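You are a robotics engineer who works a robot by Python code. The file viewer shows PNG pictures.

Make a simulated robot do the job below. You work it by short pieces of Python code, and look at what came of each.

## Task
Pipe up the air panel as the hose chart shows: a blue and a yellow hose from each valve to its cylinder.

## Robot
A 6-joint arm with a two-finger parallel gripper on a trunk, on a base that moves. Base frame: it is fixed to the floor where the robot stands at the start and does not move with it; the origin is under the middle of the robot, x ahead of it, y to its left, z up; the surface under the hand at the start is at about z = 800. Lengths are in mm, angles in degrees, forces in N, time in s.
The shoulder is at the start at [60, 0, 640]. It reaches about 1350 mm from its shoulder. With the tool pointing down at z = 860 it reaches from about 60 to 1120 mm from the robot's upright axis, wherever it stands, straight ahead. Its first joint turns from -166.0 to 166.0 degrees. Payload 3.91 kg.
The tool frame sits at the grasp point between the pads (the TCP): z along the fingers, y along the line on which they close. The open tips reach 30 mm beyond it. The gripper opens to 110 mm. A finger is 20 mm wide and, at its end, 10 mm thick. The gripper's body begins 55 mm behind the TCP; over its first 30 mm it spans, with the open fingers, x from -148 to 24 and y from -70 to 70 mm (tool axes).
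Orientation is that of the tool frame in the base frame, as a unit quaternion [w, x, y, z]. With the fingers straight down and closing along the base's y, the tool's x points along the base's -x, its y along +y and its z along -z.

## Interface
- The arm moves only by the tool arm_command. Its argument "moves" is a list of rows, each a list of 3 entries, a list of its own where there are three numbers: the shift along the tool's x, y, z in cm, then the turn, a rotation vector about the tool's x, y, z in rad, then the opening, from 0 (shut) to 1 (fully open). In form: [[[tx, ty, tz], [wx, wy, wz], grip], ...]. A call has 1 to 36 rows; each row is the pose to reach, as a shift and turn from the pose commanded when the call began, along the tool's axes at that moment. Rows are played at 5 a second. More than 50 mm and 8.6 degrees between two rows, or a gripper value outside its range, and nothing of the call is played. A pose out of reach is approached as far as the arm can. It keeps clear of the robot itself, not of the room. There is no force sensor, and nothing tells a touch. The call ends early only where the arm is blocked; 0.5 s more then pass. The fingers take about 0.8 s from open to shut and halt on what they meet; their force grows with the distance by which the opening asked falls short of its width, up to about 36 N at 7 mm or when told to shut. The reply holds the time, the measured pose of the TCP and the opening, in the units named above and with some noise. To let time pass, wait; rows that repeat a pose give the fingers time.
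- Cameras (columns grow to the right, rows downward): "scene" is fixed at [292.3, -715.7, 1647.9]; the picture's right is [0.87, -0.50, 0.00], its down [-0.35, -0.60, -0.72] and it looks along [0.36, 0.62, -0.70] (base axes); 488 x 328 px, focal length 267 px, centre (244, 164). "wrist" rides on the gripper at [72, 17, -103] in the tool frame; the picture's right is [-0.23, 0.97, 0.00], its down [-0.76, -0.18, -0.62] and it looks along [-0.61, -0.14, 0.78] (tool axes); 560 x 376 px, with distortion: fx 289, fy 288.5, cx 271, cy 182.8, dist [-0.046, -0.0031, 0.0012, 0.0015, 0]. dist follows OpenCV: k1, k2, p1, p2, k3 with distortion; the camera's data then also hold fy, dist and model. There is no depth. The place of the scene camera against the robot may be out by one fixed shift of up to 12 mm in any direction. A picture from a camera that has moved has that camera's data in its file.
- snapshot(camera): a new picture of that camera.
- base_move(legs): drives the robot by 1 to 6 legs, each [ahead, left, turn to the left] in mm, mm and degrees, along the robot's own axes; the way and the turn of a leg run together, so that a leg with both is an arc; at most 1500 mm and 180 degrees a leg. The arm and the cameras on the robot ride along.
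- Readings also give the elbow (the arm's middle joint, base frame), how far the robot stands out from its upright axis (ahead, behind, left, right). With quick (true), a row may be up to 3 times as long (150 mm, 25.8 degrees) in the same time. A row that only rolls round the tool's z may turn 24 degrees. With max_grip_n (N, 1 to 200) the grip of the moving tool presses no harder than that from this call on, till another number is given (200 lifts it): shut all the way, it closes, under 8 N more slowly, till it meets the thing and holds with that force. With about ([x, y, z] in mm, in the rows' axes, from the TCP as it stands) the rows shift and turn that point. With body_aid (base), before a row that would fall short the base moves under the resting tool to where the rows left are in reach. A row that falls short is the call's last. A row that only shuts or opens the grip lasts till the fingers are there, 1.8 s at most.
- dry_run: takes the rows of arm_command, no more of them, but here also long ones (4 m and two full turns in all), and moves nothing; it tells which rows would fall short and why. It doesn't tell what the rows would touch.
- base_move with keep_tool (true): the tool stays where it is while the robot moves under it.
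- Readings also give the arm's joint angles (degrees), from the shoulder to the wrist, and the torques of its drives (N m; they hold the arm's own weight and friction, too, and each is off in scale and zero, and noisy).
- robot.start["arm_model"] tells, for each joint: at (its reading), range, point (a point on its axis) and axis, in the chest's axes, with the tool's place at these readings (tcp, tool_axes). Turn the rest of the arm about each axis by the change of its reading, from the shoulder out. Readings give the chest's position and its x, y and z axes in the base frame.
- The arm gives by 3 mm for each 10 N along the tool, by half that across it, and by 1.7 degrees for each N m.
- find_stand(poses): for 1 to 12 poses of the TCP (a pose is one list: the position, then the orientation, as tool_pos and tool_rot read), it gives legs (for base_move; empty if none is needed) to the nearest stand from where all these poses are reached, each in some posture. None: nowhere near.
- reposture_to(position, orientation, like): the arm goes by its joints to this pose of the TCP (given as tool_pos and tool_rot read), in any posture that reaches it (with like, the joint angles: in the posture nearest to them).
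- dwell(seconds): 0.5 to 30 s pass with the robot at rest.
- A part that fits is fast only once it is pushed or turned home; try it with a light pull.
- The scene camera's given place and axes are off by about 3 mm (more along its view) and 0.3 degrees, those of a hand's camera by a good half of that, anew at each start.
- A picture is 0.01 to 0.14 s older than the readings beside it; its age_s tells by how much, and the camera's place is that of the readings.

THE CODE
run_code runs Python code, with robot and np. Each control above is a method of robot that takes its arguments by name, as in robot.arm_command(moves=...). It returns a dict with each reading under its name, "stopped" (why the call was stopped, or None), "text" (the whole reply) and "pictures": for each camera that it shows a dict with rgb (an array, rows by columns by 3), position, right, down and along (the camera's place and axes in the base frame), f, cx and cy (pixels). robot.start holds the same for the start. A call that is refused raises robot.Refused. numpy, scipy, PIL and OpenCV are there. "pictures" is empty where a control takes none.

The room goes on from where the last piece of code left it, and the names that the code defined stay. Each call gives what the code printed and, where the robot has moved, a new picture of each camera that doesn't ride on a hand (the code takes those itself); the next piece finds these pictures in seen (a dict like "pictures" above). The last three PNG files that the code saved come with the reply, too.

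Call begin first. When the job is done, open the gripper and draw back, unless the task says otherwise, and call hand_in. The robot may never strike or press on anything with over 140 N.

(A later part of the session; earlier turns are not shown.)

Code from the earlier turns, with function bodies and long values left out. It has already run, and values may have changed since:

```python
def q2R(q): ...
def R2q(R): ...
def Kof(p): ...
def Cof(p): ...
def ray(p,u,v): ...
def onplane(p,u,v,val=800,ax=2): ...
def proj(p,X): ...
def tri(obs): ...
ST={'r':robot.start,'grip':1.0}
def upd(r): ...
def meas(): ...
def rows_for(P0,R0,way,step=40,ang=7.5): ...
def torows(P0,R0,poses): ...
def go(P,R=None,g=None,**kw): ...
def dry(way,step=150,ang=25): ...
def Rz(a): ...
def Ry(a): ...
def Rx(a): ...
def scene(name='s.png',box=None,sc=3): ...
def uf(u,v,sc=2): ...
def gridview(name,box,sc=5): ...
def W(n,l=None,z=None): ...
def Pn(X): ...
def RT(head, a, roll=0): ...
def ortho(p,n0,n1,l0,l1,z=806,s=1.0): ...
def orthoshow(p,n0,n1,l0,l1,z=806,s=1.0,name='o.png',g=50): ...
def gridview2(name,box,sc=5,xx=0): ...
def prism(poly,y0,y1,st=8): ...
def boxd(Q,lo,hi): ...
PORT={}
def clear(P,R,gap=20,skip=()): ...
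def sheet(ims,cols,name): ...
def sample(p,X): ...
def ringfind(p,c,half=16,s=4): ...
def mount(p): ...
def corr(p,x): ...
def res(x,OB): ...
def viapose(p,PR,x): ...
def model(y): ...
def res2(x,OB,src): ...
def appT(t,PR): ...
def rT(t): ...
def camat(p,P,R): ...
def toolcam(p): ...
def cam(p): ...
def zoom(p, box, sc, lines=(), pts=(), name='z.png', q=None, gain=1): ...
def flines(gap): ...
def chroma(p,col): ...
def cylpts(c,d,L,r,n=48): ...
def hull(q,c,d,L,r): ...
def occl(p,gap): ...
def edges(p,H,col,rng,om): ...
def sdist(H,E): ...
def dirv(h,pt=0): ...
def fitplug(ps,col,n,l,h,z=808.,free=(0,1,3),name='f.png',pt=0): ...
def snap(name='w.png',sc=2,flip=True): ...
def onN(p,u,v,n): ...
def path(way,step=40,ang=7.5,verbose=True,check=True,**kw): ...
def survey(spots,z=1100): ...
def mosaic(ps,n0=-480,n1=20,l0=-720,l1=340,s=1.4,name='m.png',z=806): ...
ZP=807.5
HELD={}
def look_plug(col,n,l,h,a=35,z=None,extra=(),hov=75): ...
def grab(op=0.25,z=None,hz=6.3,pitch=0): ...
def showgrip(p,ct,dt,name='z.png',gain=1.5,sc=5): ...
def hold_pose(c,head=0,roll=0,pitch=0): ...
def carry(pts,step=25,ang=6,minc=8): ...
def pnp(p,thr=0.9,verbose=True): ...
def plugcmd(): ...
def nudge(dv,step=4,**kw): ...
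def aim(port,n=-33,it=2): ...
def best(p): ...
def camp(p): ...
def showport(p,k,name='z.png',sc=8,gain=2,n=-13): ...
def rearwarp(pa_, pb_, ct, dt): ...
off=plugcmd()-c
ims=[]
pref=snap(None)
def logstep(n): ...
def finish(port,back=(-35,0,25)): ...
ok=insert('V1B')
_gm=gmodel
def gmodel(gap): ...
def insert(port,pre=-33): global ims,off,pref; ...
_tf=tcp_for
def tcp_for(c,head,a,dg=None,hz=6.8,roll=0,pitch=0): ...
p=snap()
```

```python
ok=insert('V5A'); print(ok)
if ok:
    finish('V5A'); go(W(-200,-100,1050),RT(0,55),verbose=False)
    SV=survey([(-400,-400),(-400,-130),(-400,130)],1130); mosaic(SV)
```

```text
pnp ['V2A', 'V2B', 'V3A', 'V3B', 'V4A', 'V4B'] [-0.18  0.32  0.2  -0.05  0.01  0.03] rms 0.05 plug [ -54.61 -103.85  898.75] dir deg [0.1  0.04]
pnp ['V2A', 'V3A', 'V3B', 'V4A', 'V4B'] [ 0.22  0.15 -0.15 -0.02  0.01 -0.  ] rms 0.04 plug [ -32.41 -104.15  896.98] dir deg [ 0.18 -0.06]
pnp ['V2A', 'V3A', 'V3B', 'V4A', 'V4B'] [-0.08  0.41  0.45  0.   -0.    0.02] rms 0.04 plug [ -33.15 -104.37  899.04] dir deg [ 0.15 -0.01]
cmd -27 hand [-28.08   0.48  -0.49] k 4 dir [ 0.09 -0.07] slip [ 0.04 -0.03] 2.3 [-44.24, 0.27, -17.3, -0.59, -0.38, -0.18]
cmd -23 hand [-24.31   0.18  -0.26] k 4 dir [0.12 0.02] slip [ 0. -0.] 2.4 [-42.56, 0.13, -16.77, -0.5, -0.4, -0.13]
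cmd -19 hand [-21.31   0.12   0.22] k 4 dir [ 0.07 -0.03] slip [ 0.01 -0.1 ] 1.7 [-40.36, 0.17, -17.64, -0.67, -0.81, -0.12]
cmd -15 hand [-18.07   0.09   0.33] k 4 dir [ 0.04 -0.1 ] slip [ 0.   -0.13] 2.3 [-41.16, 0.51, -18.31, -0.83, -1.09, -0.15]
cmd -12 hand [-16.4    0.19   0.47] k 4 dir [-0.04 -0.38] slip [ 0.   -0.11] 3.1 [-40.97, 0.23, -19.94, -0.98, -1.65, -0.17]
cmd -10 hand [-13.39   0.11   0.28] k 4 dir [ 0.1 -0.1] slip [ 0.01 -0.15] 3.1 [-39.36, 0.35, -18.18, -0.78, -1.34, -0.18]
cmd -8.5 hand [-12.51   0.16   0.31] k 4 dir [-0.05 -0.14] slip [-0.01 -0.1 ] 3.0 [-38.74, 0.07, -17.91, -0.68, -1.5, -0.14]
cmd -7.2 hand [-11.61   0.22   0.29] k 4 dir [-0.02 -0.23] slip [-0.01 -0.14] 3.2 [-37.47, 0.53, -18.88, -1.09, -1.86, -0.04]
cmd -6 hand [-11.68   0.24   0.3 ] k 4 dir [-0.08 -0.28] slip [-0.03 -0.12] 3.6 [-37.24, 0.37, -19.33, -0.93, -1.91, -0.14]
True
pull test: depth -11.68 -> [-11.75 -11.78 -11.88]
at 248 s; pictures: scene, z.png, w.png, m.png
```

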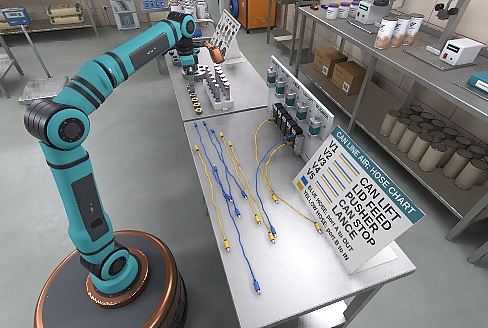

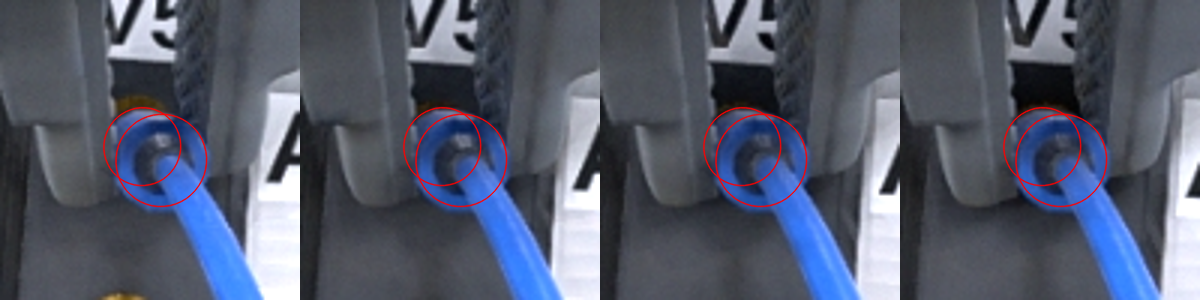

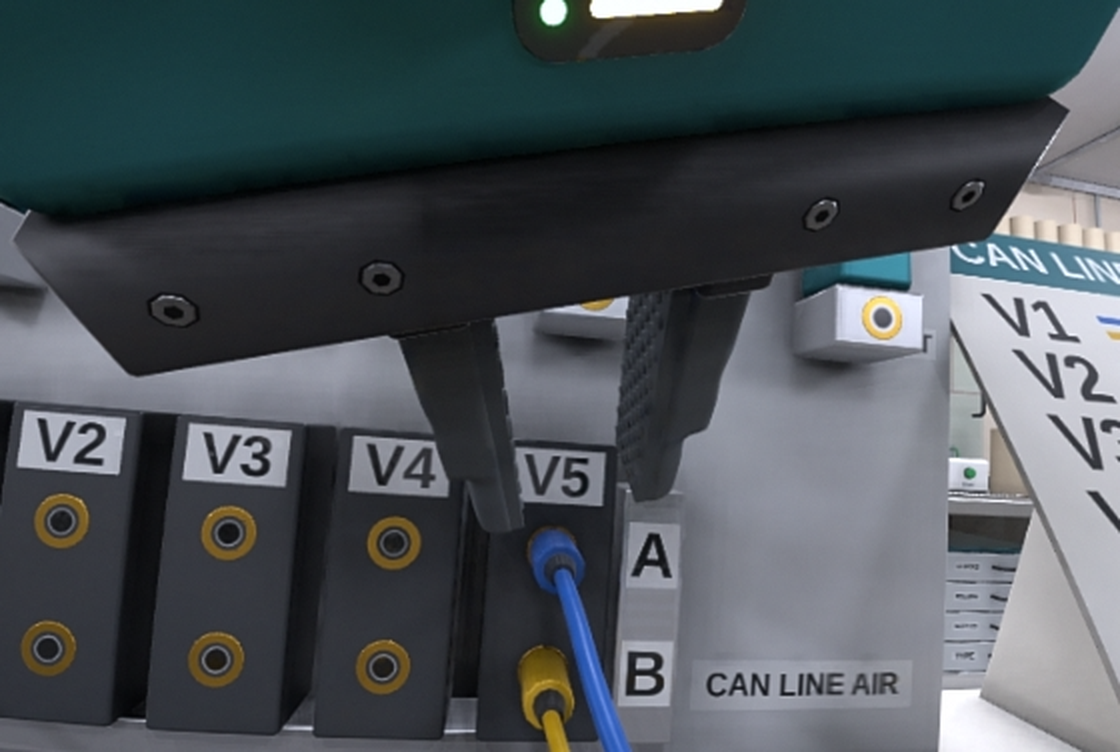

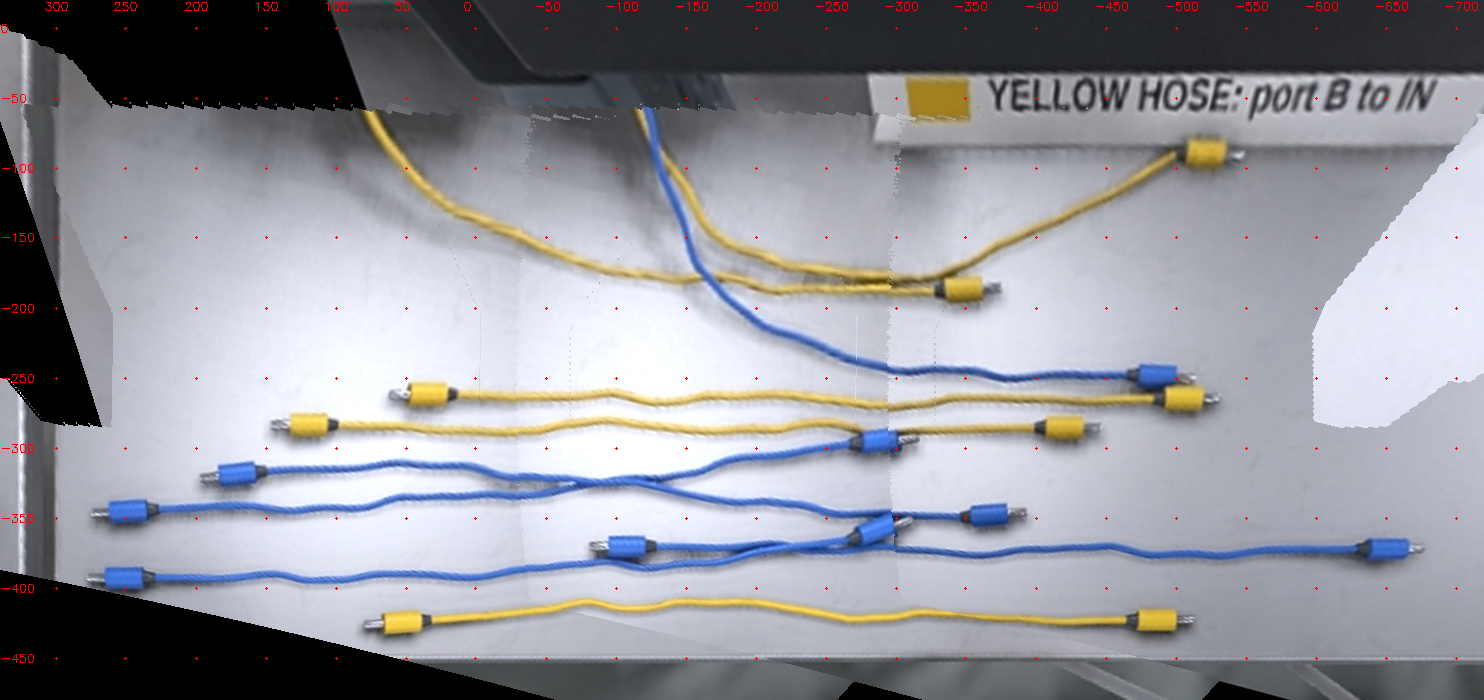

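```python
go(W(-261,0,970),RT(80,65),0.6,verbose=False)
x=look_plug('y',-261,33,90,a=34); grab(op=0.22)
carry([(-261,35,880,88),(-200,30,910,50),(-110,5,885,10,-12),(-55,0,858,0,-18)])
p=snap(); pnp(p);
```

```text
plug [-261.05   35.39  807.5    89.78    0.     25.5     7.2 ] n [67] mad 0.17
[(0.7, 'tips', 'table'), (9.4, 'cam', 'table'), (17.5, 'fing', 'table'), (36.6, 'body', 'table'), (56.9, 'wrist', 'table')]
plug [-260.9    34.51  808.38   89.71    0.     25.5     7.2 ] n [67, 68] mad 0.26
t 255.3 pos [-259.27   11.23  827.8 ] err [ 1.74 -1.12  1.53] rerr [-0.08  0.1  -0.04] gap 23.7 J [-0.2, 10.4, 0.0, 113.8, 65.8, 62.4, -114.4]
t 256.2 pos [-260.9    11.19  827.3 ] err [ 0.11 -1.16  1.03] rerr [-0.16  0.04 -0.  ] gap 13.2 J [-0.2, 10.4, 0.0, 113.8, 65.9, 62.4, -114.5]
t 262.0 pos [-76.49   6.36 875.6 ] err [ 0.68  0.56 -0.25] rerr [ 0.35 -0.08 -0.02] gap 13.2 J [-15.8, 15.6, 0.0, 101.6, -72.6, 34.7, 71.5]
pnp ['V2B', 'V4B'] [-0.48 -0.    0.35  0.01 -0.01 -0.01] rms 0.06 plug [-54.91  -0.46 858.71] dir deg [-0.11  0.12]
at 262 s; pictures: scene, f.png, z.png, w.png
```

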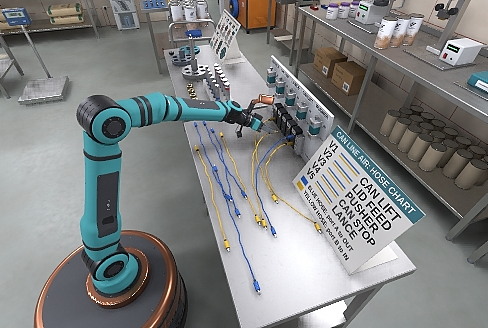

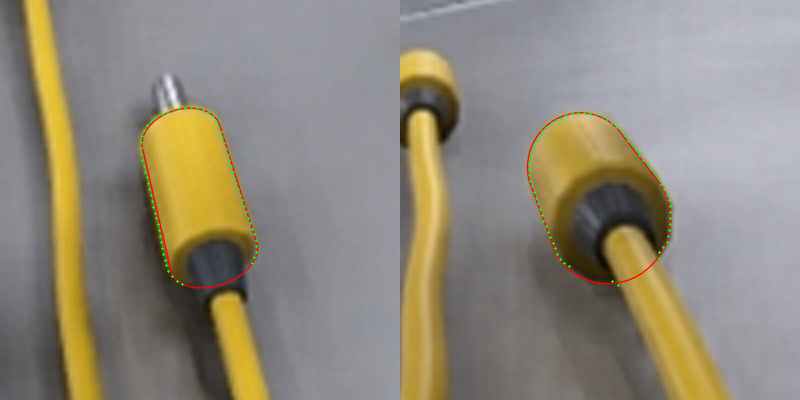

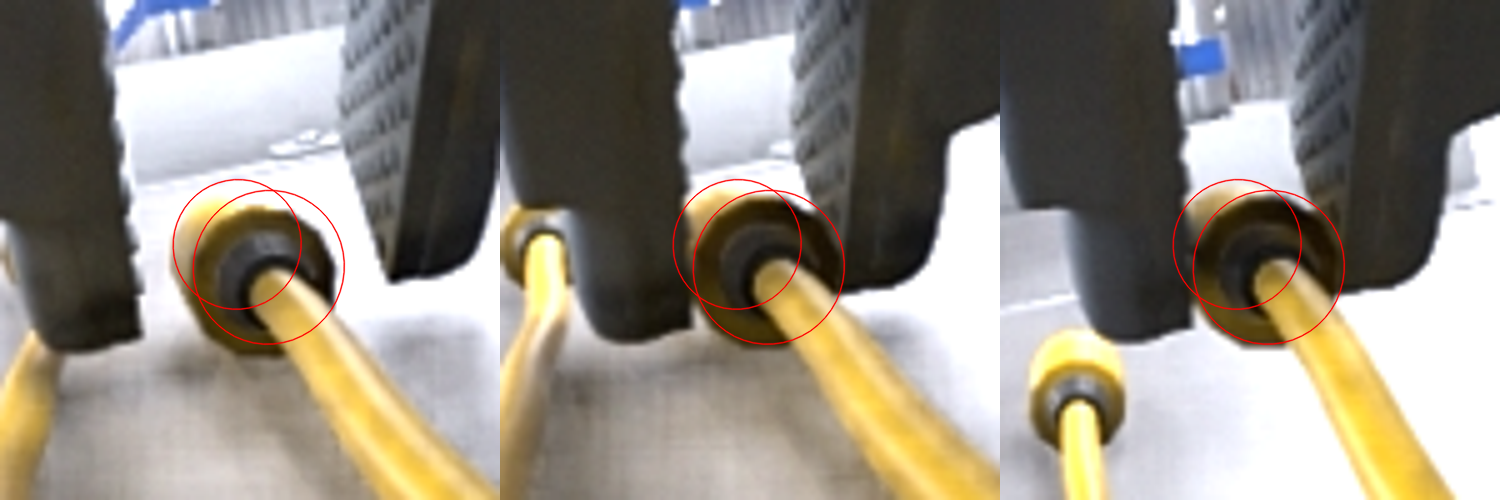

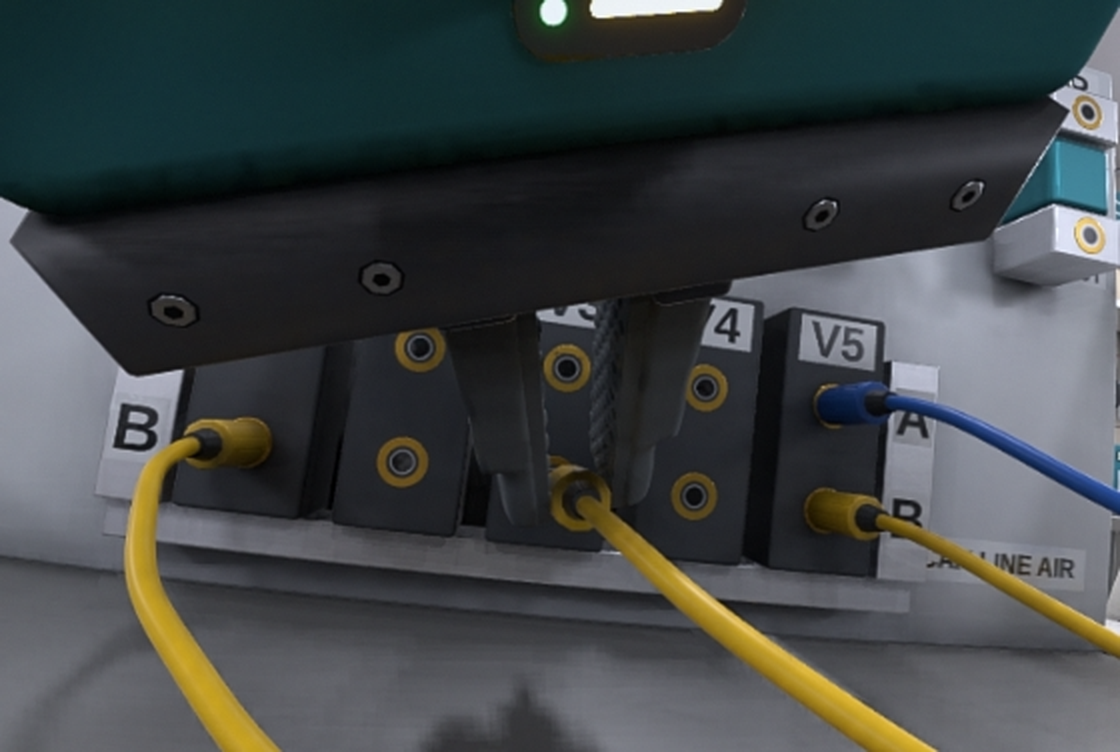

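```python
ok=insert('V3B'); print(ok)
if ok:
    finish('V3B'); go(W(-200,0,1000),RT(0,55),0.6,verbose=False)
    ps=scene('s.png',(170,70,370,300),4)
```

```text
pnp ['V2B', 'V4B'] [-0.49 -0.    0.35  0.   -0.01 -0.01] rms 0.06 plug [-54.92  -0.47 858.72] dir deg [-0.11  0.12]
pnp ['V2B', 'V4A', 'V4B'] [-0.3  -0.41 -0.1  -0.    0.   -0.01] rms 0.02 plug [-32.2    0.02 857.46] dir deg [-0.02 -0.01]
pnp ['V2B', 'V4A', 'V4B'] [ 0.23 -0.42 -0.35 -0.    0.01 -0.01] rms 0.03 plug [-33.12   0.09 857.37] dir deg [0.04 0.09]
cmd -27 hand [-28.8    0.18  -0.8 ] k 3 dir [-0.08 -0.12] slip [-0.01 -0.01] 1.9 [-47.65, 0.71, -18.63, -1.51, -0.62, 0.04]
cmd -23 hand [-28.56   0.69  -0.54] k 3 dir [-0.34 -0.62] slip [ 0.01 -0.05] 3.6 [-45.86, 0.55, -21.38, -2.04, -1.16, 0.03]
BLOCKED EARLY
False
at 266 s; pictures: scene, z.png
```

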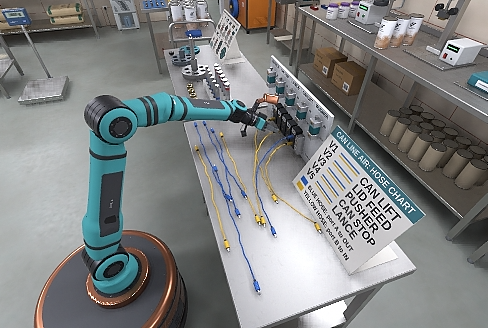

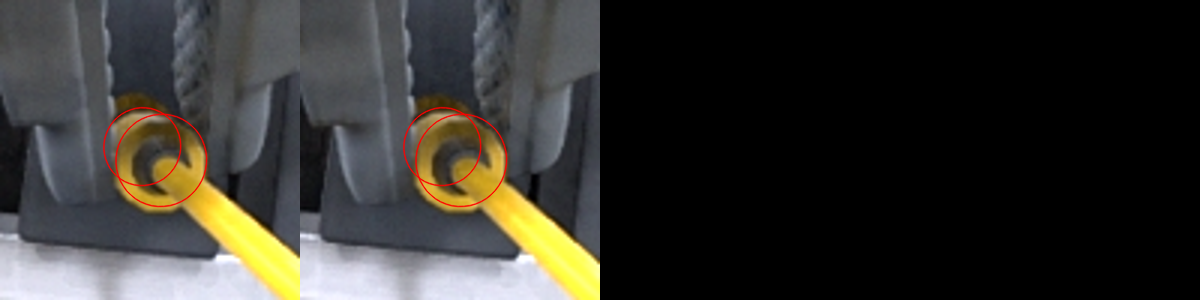

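```python
def insert(port,pre=-32.5,dl=0.1,dz=0.7):
    global off,pref,ims
    T=PORT[port]+[0,dl,dz]; ims=[]
    for i in range(5):
        p=snap(None); c,d,k=pnp(p,verbose=False); e=np.array([pre,T[1],T[2]])-c; print('aim',e,k)
        if abs(e[0])<1.2 and np.hypot(e[1],e[2])<0.45: break
        if i<4: nudge(e*(1 if np.linalg.norm(e)>3 else 0.75),step=10)
    off=plugcmd()-c; pref=p; T=PORT[port]
    ok=True;last=-99
    for n in(-29,-26,-23,-19,-15,-12,-10,-8.5,-7.2,-6):
        nudge([n-(plugcmd()-off)[0],0,0]); p=snap(None); p['loaded']=n>-22; c,d,k=pnp(p,verbose=False); s,e=rearwarp(pref,p,HELD['ct'],HELD['dt'])
        print('cmd',n,'hand',c-[0,T[1],T[2]],'k',k,'dir',np.degrees(d[1:]),'slip',s[:2],round(e,1),ST['r']['joint torques'][1:])
        if n in(-29,-19,-12): ims.append(showgrip(p,HELD['ct'],HELD['dt'],None,sc=3,gain=2))
        if c[0]<-20.5 and n-c[0]>3.8: ok=False; break
        if n-c[0]>7 or abs(s[0])>0.7 or (n-c[0]>4.5 and c[0]>-14.3 and c[0]-last<0.6): break
        last=c[0]
    ims.append(showgrip(p,HELD['ct'],HELD['dt'],None,sc=3,gain=2)); sheet(ims,4,'z.png')
    if not ok: print('BLOCKED EARLY'); nudge([-33-(plugcmd()-off)[0],0,0]); return False
    HELD['depth']=c[0]; return c[0]>-14.5
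ok=insert('V3B'); print(ok)
if ok:
    finish('V3B'); go(W(-200,0,1000),RT(0,55),0.6,verbose=False)
    ps=scene('s.png',(170,70,370,300),4)
```

```text
aim [0.13 0.4  0.42] 3
aim [0.33 0.11 0.9 ] 3
aim [ 0.87 -0.25  0.31] 3
cmd -29 hand [-28.83   0.35   1.09] k 3 dir [-0.04 -0.04] slip [ 0.   -0.01] 1.3 [-48.7, 0.66, -17.27, -0.71, -0.18, -0.12]
cmd -26 hand [-26.18   0.51   1.1 ] k 3 dir [-0.11  0.09] slip [ 0. -0.] 1.4 [-47.37, 0.43, -17.06, -0.64, -0.27, -0.12]
cmd -23 hand [-23.82   0.51   1.28] k 3 dir [-0.15 -0.14] slip [-0. -0.] 1.4 [-48.99, 0.39, -18.87, -1.1, -0.45, -0.06]
cmd -19 hand [-20.57   0.44   1.36] k 3 dir [-0.1  -0.35] slip [-0.01 -0.01] 2.2 [-50.34, 0.16, -19.67, -1.35, -0.48, -0.06]
cmd -15 hand [-18.9    0.58   1.38] k 3 dir [-0.3  -0.45] slip [-0.01 -0.01] 2.7 [-47.02, 0.49, -20.33, -1.49, -1.06, -0.07]
cmd -12 hand [-15.12   0.44   1.28] k 3 dir [-0.1 -0.3] slip [-0.02 -0.01] 2.9 [-47.53, 0.15, -19.54, -1.34, -0.78, -0.17]
cmd -10 hand [-14.89   0.44   1.29] k 3 dir [-0.1  -0.36] slip [ 0.   -0.01] 2.5 [-46.8, 0.12, -20.44, -1.62, -0.79, -0.07]
cmd -8.5 hand [-14.75   0.54   1.35] k 3 dir [-0.31 -0.52] slip [-0.02 -0.03] 3.3 [-45.8, 0.32, -22.45, -2.08, -1.66, -0.04]
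cmd -7.2 hand [-14.75   0.5    1.38] k 3 dir [-0.24 -0.66] slip [-0.01 -0.04] 3.7 [-44.87, 0.26, -23.11, -2.34, -1.8, 0.03]
False
at 271 s; pictures: scene, z.png
```

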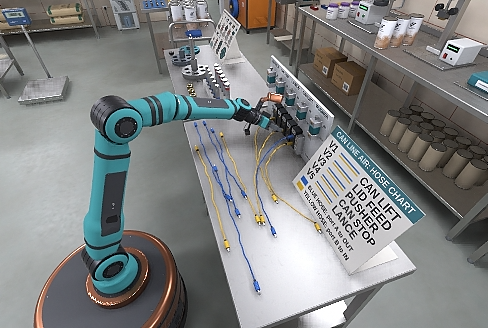

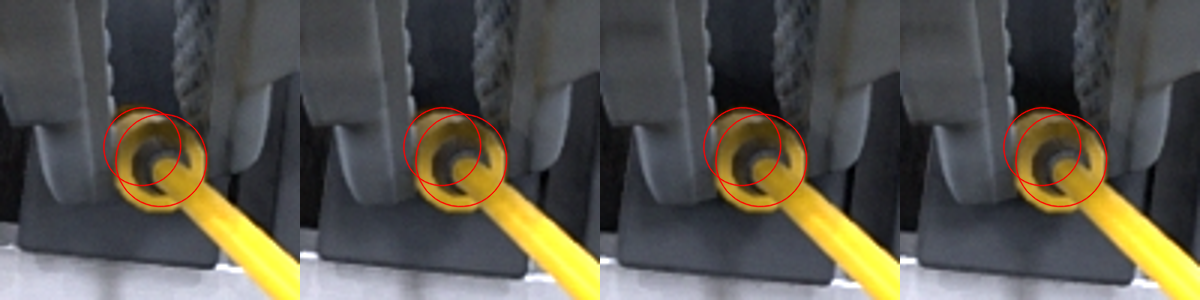

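```python
finish('V3B')
def sideview(keys,pos,a=50,head=-90,name='z.png',sc=5):
    P,R=W(pos),RT(head,a); cl=clear(P,R,22); print(cl[:3]); assert cl[0][0]>12
    go(P,R,0.2); p=snap('w.png'); pnp(p)
    ims=[showport(p,k,None,sc=sc,gain=1.6,n=-12.9)[0] for k in keys]; sheet(ims,min(3,len(ims)),name); return p
go(W(-130,10,960),RT(-30,45),0.2,verbose=False)
p=sideview(['V3B','V5A','V5B'],(-95,15,915),55,-85)
```

```text
pull test: depth -14.75 -> [-14.66 -14.66 -14.64]
[(35.8, 'body', 'cLA'), (38.6, 'body', 'valves'), (39.2, 'body', 'cCS')]
t 278.3 pos [-94.61  15.97 914.3 ] err [ 0.39  0.97 -0.7 ] rerr [-0.1  -0.04  0.07] gap 22.3 J [-16.7, 29.4, 0.0, 70.2, -31.8, 95.0, 115.3]
pnp ['V2A', 'V3A', 'V4A', 'V4B'] [ 0.53  0.14  0.03 -0.04 -0.01  0.07] rms 0.11 plug [-93.38   1.73 889.23] dir deg [-53.3  -20.47]
at 278 s; pictures: scene, w.png, z.png
```

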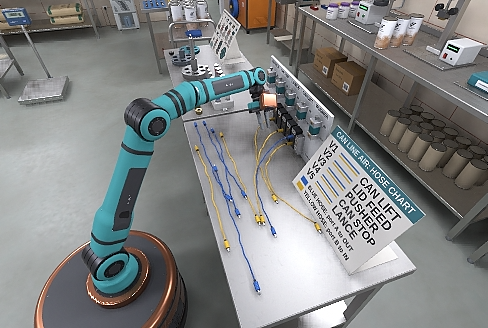

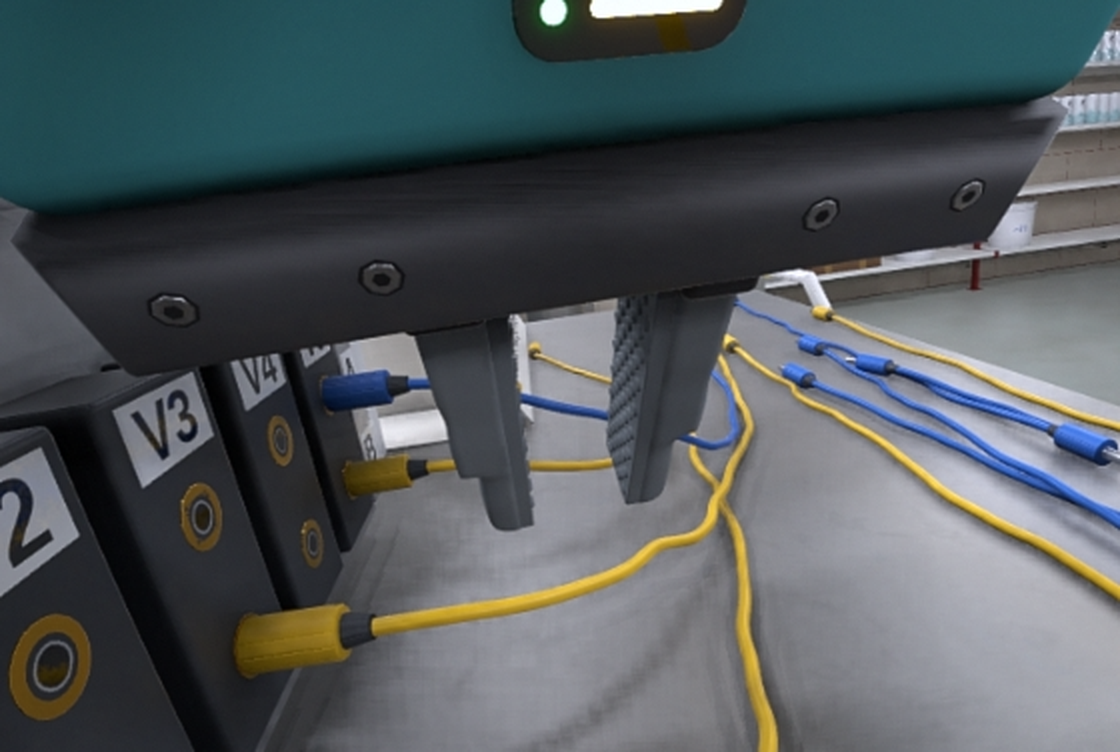

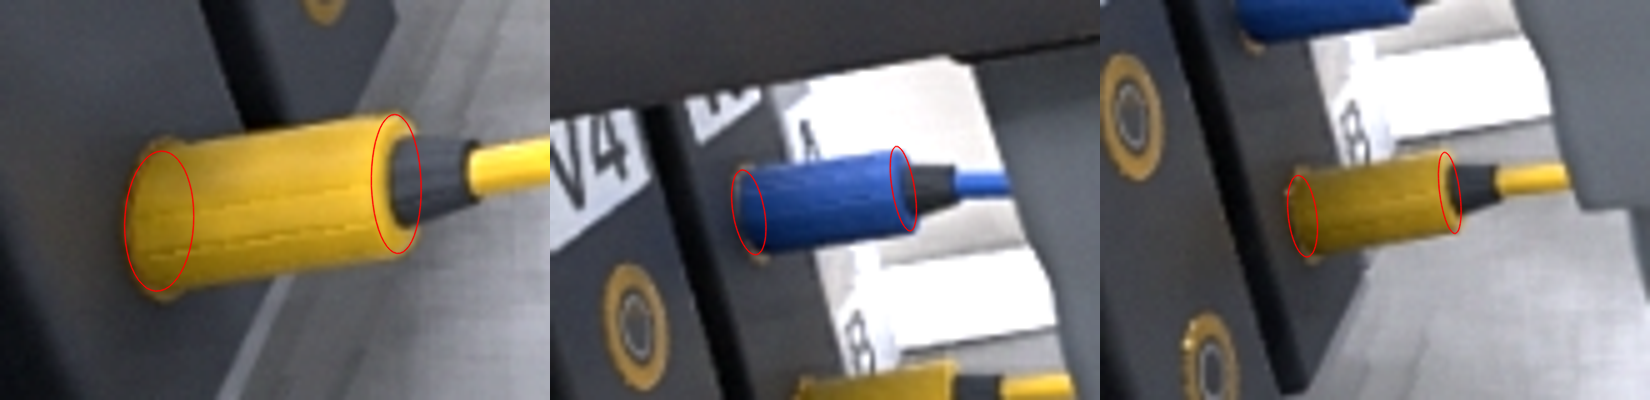

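```python
def grab(op=0.24,z=None,hz=6.3,pitch=0,lift=25):
    x=HELD['x'].copy(); a=HELD['a']
    x[2]=z or ZP
    P,R,ct,dt=tcp_for(x[:3],x[3],a,hz=hz,pitch=pitch)
    go(P+[0,0,22],R,op,verbose=False); go(P,R,step=7); p0=snap(None)
    go(P,R,0.0); p=snap(None)
    Pb,Rb=best(p); c2=Rb.T@(W(x[:3])-Pb); c2[1]=0; up=np.cross(dt,[0,1,0]); up*=-np.sign(up[0])
    print('in-hand shift axial %.2f up %.2f'%((c2-ct)@dt,(c2-ct)@up)); ct=c2
    go(P+[0,0,lift],R,step=13,verbose=False); p2=snap(None)
    HELD.update(ct=ct,dt=dt,p0=p0,p1=p,p2=p2)
    sheet([showgrip(k,ct,dt,None) for k in(p0,p,p2)],3,'z.png')
    assert 12.3<ST['r']['finger_gap']<14.5, 'bad grip'
def insert(port,pre=-32.5,dl=0.1,dz=0.2):
    global off,pref,ims
    T=PORT[port]+[0,dl,dz]; ims=[]
    for i in range(5):
        p=snap(None); c,d,k=pnp(p,verbose=False); e=np.array([pre,T[1],T[2]])-c
        if abs(e[0])<1.2 and np.hypot(e[1],e[2])<0.45: break
        if i<4: nudge(e*(1 if np.linalg.norm(e)>3 else 0.75),step=10)
    print('aim',e,k); off=plugcmd()-c; pref=p; T=PORT[port]
    ok=True;last=-99;home=False
    for n in(-29,-26,-23,-19,-15,-12,-10,-8.5,-7.2,-6,-5):
        nudge([n-(plugcmd()-off)[0],0,0]); p=snap(None); p['loaded']=n>-22; c,d,k=pnp(p,verbose=False); s,e=rearwarp(pref,p,HELD['ct'],HELD['dt'])
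        print('cmd',n,'hand',c-[0,T[1],T[2]],'k',k,'dir',np.degrees(d[1:]),'slip',s[:2],round(e,1),ST['r']['joint torques'][1:])
        if n in(-29,-19,-12): ims.append(showgrip(p,HELD['ct'],HELD['dt'],None,sc=3,gain=2))
        if c[0]<-20.5 and n-c[0]>3.8: ok=False; break
        if n-c[0]>4.8 and c[0]>-15.2 and c[0]-last<0.5: home=True; break
        if n-c[0]>7.5 or abs(s[0])>0.7: break
        last=c[0]
    ims.append(showgrip(p,HELD['ct'],HELD['dt'],None,sc=3,gain=2)); sheet(ims,4,'z.png')
    if not ok: print('BLOCKED EARLY'); nudge([-33-(plugcmd()-off)[0],0,0]); return False
    HELD['depth']=c[0]; return home
path([(W(-200,40,980),RT(-20,60),0.6),(W(-283,80,970),RT(80,65),0.6)],verbose=False)
x=look_plug('y',-283,119,90,a=35); grab()
carry([(-275,105,890,88),(-210,20,930,50),(-110,-45,890,10,-2),(-55,-52,858,0,-2)])
p=snap(); pnp(p);
```

```text
plug [-282.66  120.1   807.5    89.94    0.     25.5     7.2 ] n [67] mad 0.15
[(0.7, 'tips', 'table'), (12.3, 'cam', 'table'), (17.9, 'fing', 'table'), (38.0, 'body', 'table'), (59.3, 'wrist', 'table')]
plug [-282.44  118.96  808.66   90.1     0.     25.5     7.2 ] n [67, 70] mad 0.4
t 287.9 pos [-282.65   96.83  825.8 ] err [-0.24 -0.11 -0.8 ] rerr [ 0.41 -0.07  0.14] gap 27.0 J [-8.2, 10.6, 0.0, 113.4, 67.8, 56.0, -110.8]
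t 288.5 pos [-281.69   95.71  826.9 ] err [ 0.71 -1.24  0.3 ] rerr [0.12 0.01 0.11] gap 13.0 J [-8.3, 10.6, 0.0, 113.3, 67.8, 56.0, -110.7]
in-hand shift axial 0.56 up 0.09
t 294.2 pos [-78.11 -52.8  877.6 ] err [-0.55 -1.46  0.6 ] rerr [ 0.01 -0.19  0.07] gap 13.6 J [-9.1, 12.1, 0.0, 105.5, -64.9, 20.5, 74.4]
pnp ['V1A', 'V2A', 'V2B', 'V3A'] [ 0.16 -0.04 -0.32 -0.01  0.01 -0.01] rms 0.02 plug [-55.28 -53.02 857.96] dir deg [-0.03  0.15]
at 294 s; pictures: scene, f.png, z.png, w.png
```

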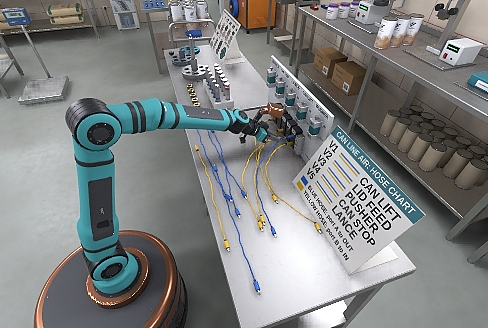

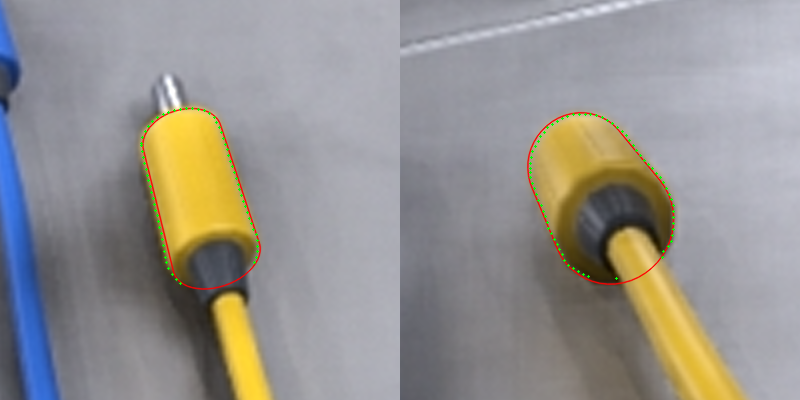

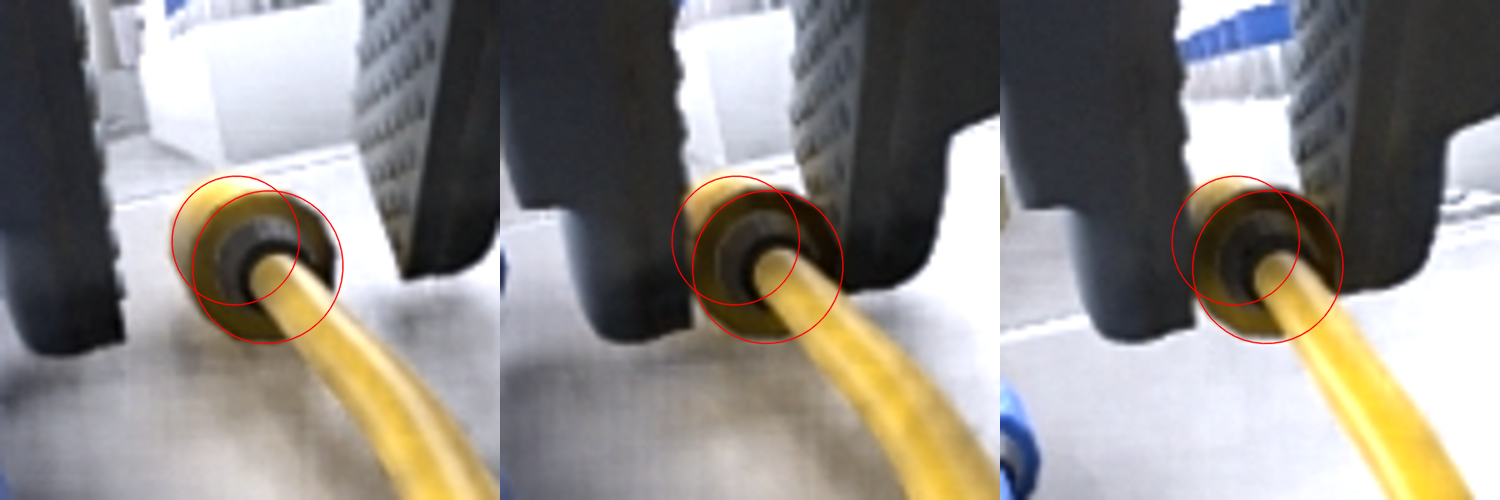

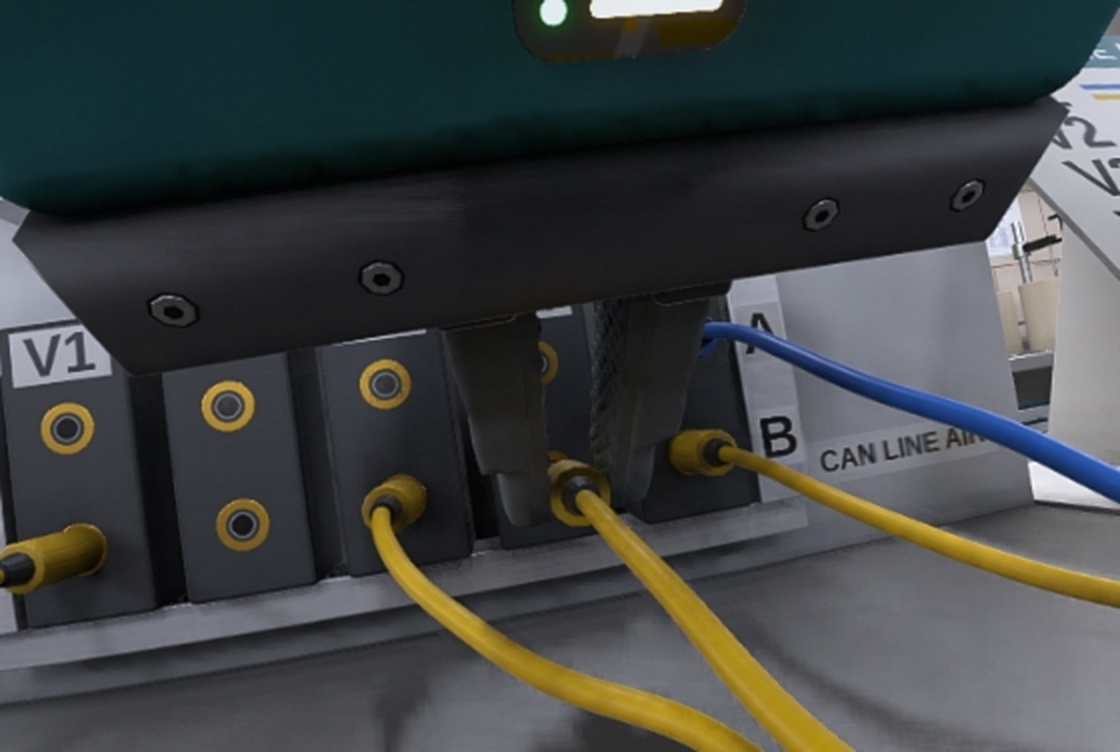

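```python
ok=insert('V4B',dz=0.0); print(ok)
if ok:
    finish('V4B'); go(W(-200,-60,1050),RT(0,55),verbose=False)
    SV=survey([(-400,-400),(-400,-130),(-400,130)],1130); mosaic(SV)
```

```text
aim [-0.6   0.36 -0.12] 2
cmd -29 hand [-29.06  -0.27  -0.84] k 1 dir [-0.01  0.16] slip [-0.01 -0.  ] 1.7 [-45.68, 0.03, -17.26, -0.49, -0.48, -0.14]
cmd -26 hand [-26.41  -0.43  -0.3 ] k 1 dir [0.02 0.25] slip [ 0.01 -0.  ] 1.6 [-46.0, -0.09, -17.48, -0.49, -0.48, -0.17]
cmd -23 hand [-24.1    0.07  -0.07] k 1 dir [-0.02  0.22] slip [ 0. -0.] 1.7 [-43.81, 0.66, -17.4, -0.5, -0.33, -0.13]
cmd -19 hand [-20.53  -0.19  -0.02] k 1 dir [-0.04  0.17] slip [-0.   -0.02] 1.9 [-45.23, 0.47, -17.89, -0.65, -0.9, -0.18]
cmd -15 hand [-18.43   0.08   0.31] k 1 dir [-0.11 -0.28] slip [-0.02  0.  ] 2.7 [-43.68, 0.57, -19.74, -0.99, -1.38, -0.09]
cmd -12 hand [-15.46   0.22   0.15] k 1 dir [-0.15 -0.22] slip [-0.  0.] 3.1 [-43.77, 0.51, -20.18, -0.71, -1.33, -0.23]
cmd -10 hand [-13.42   0.22   0.15] k 1 dir [-0.12 -0.19] slip [-0.01  0.01] 2.9 [-43.2, 0.28, -19.64, -0.83, -1.22, -0.15]
cmd -8.5 hand [-13.02   0.48   0.08] k 1 dir [-0.16 -0.29] slip [-0.  0.] 2.9 [-42.28, 0.25, -20.51, -1.24, -1.85, -0.08]
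cmd -7.2 hand [-13.08   0.51   0.14] k 1 dir [-0.24 -0.3 ] slip [-0.01  0.01] 3.3 [-41.08, -0.08, -21.69, -1.16, -1.84, -0.08]
True
pull test: depth -13.08 -> [-13.28 -13.83 -13.87]
at 313 s; pictures: scene, z.png, w.png, m.png
```

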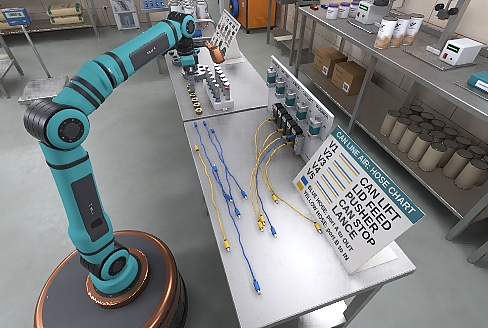

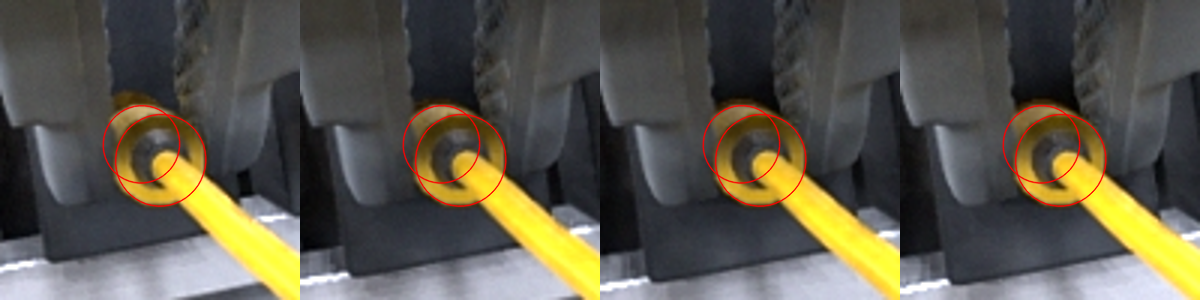

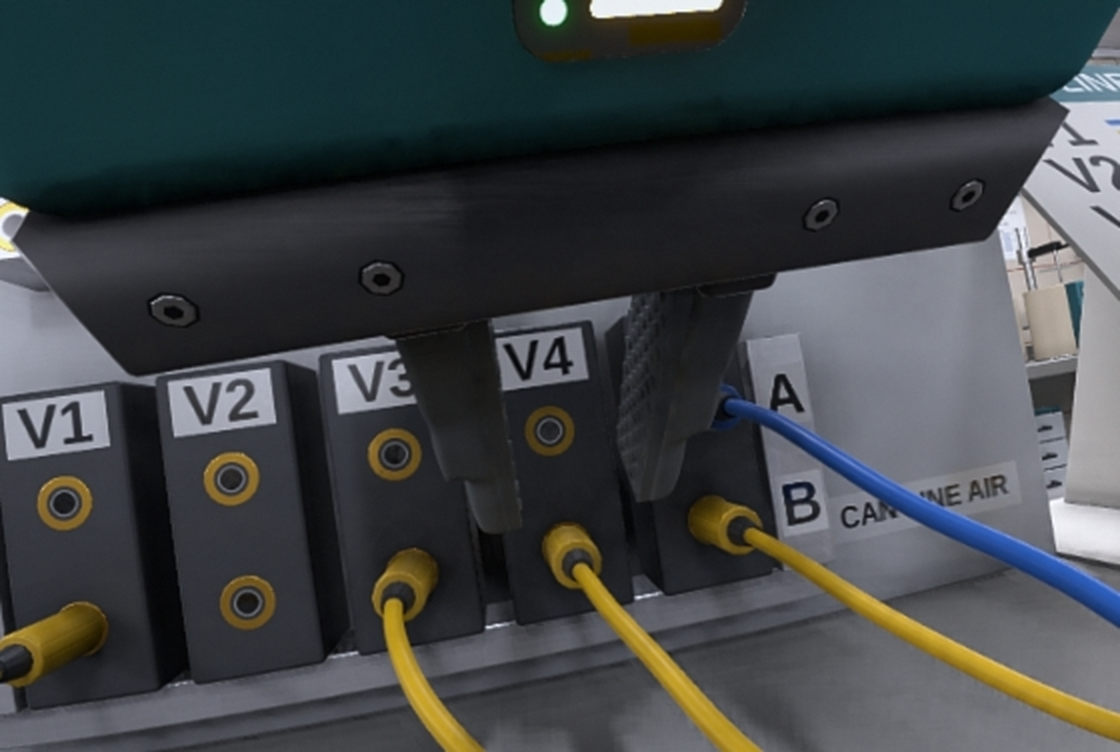

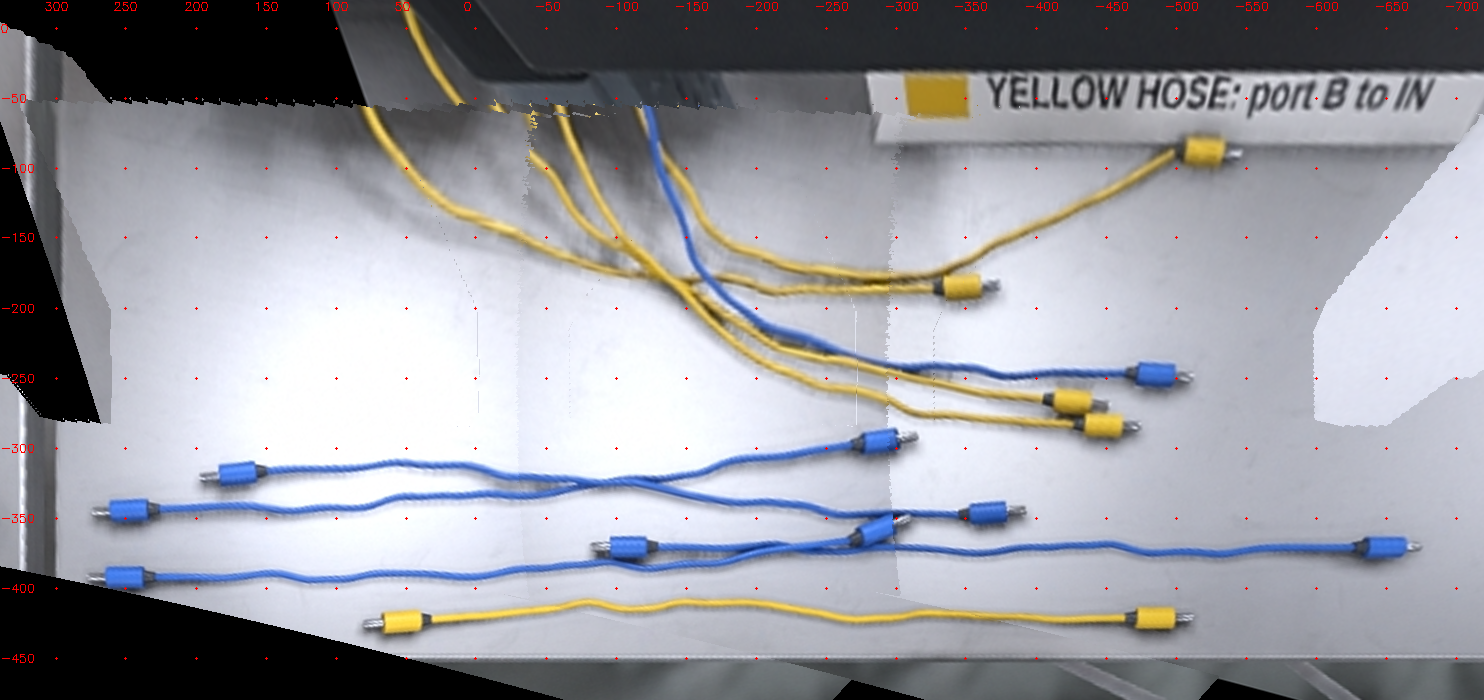

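```python
go(W(-319,130,970),RT(80,65),0.6,verbose=False)
x=look_plug('b',-319,171,93,a=35); grab(op=0.22)
carry([(-310,150,895,90),(-230,70,940,50),(-115,8,925,10,-12),(-55,0,898,0,-18)])
p=snap(); pnp(p);
```

```text
plug [-318.23  170.87  807.5    96.24    0.     25.5     7.2 ] n [67] mad 0.08
[(0.7, 'tips', 'table'), (12.3, 'cam', 'table'), (17.9, 'fing', 'table'), (38.0, 'body', 'table'), (59.3, 'wrist', 'table')]
plug [-318.05  170.75  807.47   96.22    0.     25.5     7.2 ] n [66, 64] mad 0.25
t 322.4 pos [-315.42  148.51  828.4 ] err [ 0.24 -0.37  1.8 ] rerr [0.06 0.02 0.03] gap 23.9 J [-13.1, 11.1, 0.0, 112.3, 66.8, 57.3, -110.8]
t 323.1 pos [-315.35  146.78  827.5 ] err [ 0.31 -2.09  0.9 ] rerr [-0.3   0.03  0.03] gap 13.6 J [-13.1, 11.2, 0.0, 112.4, 67.0, 57.5, -110.8]
in-hand shift axial 0.74 up -0.58
t 329.1 pos [-76.3    4.56 918.2 ] err [ 1.44 -1.52  1.48] rerr [-0.07 -0.19 -0.13] gap 13.6 J [-15.7, 14.3, 0.0, 98.5, -65.3, 36.4, 63.1]
pnp ['PU_OUT', 'V1A', 'V2A', 'V2B', 'V4A'] [-0.15  0.6  -0.45 -0.01 -0.01 -0.06] rms 0.06 plug [-54.13  -1.35 899.24] dir deg [0.14 0.16]
at 329 s; pictures: scene, f.png, z.png, w.png
```

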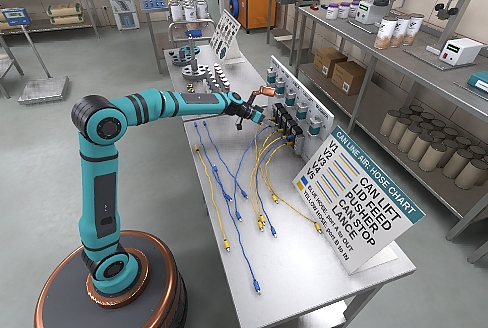

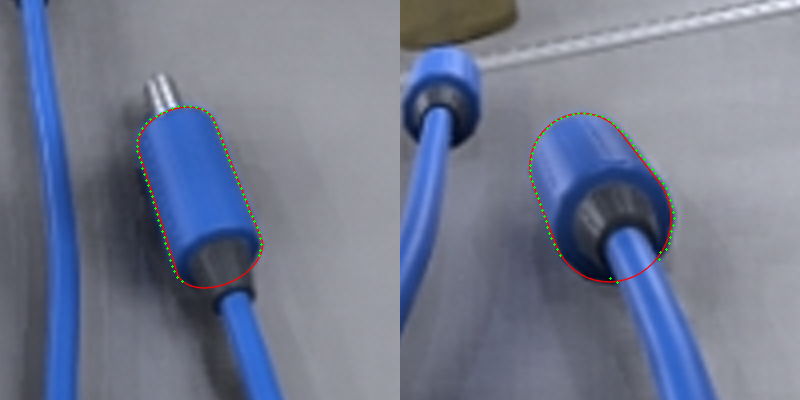

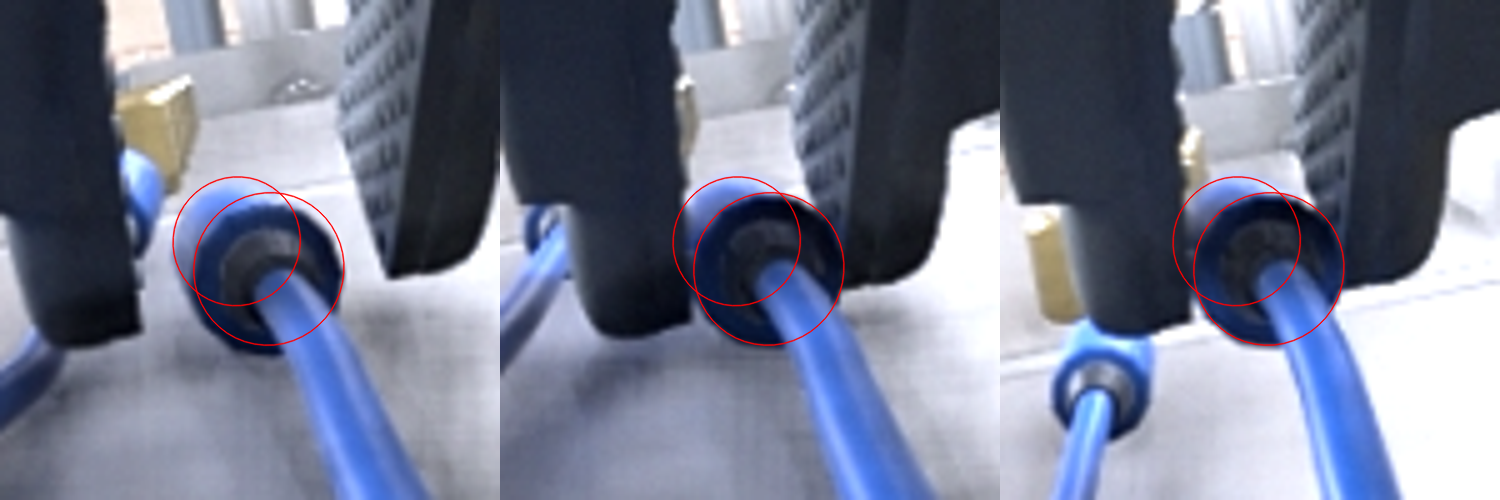

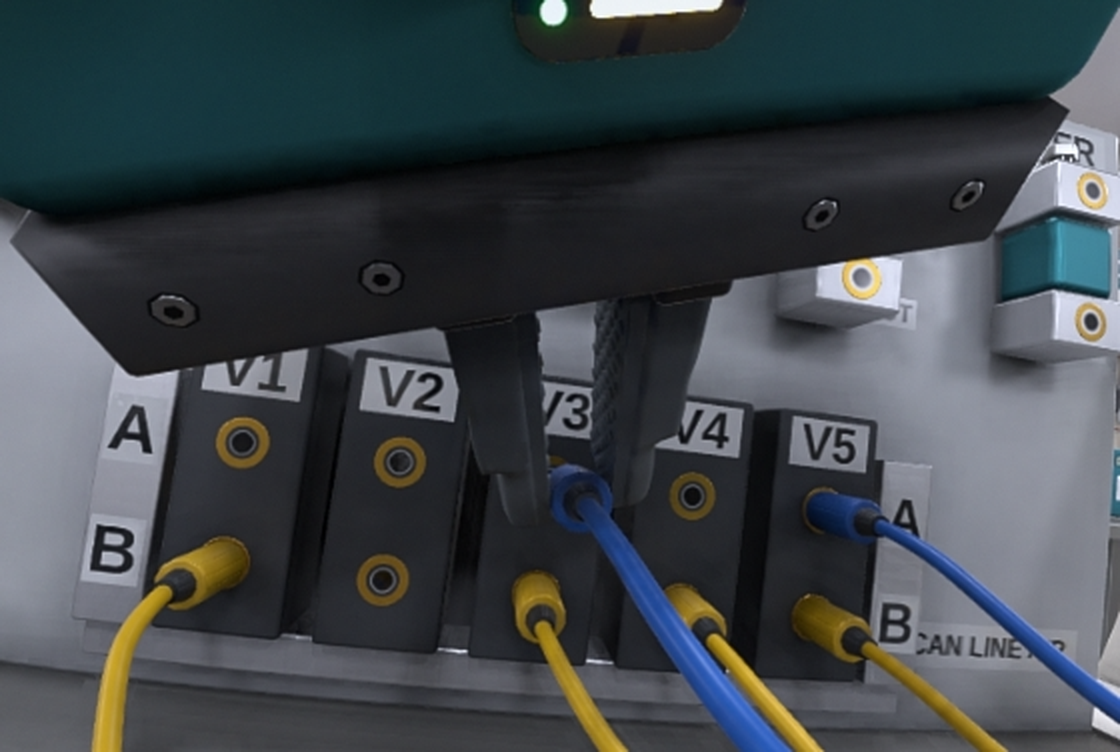

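```python
ok=insert('V3A'); print(ok)
if ok:
    finish('V3A'); go(W(-200,20,1020),RT(0,55),0.6,verbose=False)
    go(W(-346,205,970),RT(80,65),0.6,verbose=False)
    x=look_plug('b',-346,248,91,a=35)
```

```text
aim [ 0.37 -0.33  0.19] 4
cmd -29 hand [-29.27   0.66   0.61] k 4 dir [0.13 0.03] slip [0.   0.01] 1.1 [-48.35, 0.12, -17.72, -0.76, -0.36, -0.09]
cmd -26 hand [-26.29   0.94   0.5 ] k 4 dir [0.18 0.04] slip [0.   0.01] 1.7 [-47.61, 0.33, -17.78, -0.74, -0.38, -0.16]
cmd -23 hand [-23.89   0.21   0.78] k 4 dir [ 0.01 -0.09] slip [0.   0.04] 1.5 [-48.26, 0.1, -18.75, -0.87, -0.86, -0.14]
cmd -19 hand [-20.11   0.15   0.68] k 4 dir [ 0.11 -0.  ] slip [0.01 0.02] 2.0 [-46.77, -0.29, -17.53, -0.92, -0.63, -0.09]
cmd -15 hand [-17.86   0.28   0.79] k 4 dir [-0.13 -0.22] slip [0.02 0.02] 2.1 [-46.42, 0.65, -19.43, -1.33, -1.35, -0.07]
cmd -12 hand [-14.77   0.25   0.75] k 4 dir [-0.13 -0.26] slip [0.02 0.01] 2.4 [-45.71, 0.38, -19.55, -1.25, -1.39, -0.17]
cmd -10 hand [-12.83   0.28   0.75] k 4 dir [-0.17 -0.24] slip [0.02 0.  ] 2.9 [-45.81, 0.2, -19.71, -1.19, -1.56, -0.16]
cmd -8.5 hand [-12.83   0.29   0.74] k 4 dir [-0.18 -0.25] slip [0.01 0.  ] 3.0 [-44.42, 0.5, -20.64, -1.34, -1.93, -0.11]
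cmd -7.2 hand [-12.82   0.32   0.77] k 4 dir [-0.26 -0.36] slip [0. 0.] 3.1 [-43.52, 0.33, -21.25, -1.75, -2.26, -0.08]
True
pull test: depth -12.82 -> [-12.82 -12.81 -12.82]
plug [-343.19  248.78  807.5    90.78    0.     25.5     7.2 ] n [67] mad 0.22
[(0.7, 'tips', 'table'), (12.3, 'cam', 'table'), (17.9, 'fing', 'table'), (38.0, 'body', 'table'), (59.3, 'wrist', 'table')]
plug [-343.18  248.74  807.42   90.92    0.     25.5     7.2 ] n [67, 66] mad 0.23
at 346 s; pictures: scene, z.png, w.png, f.png
```

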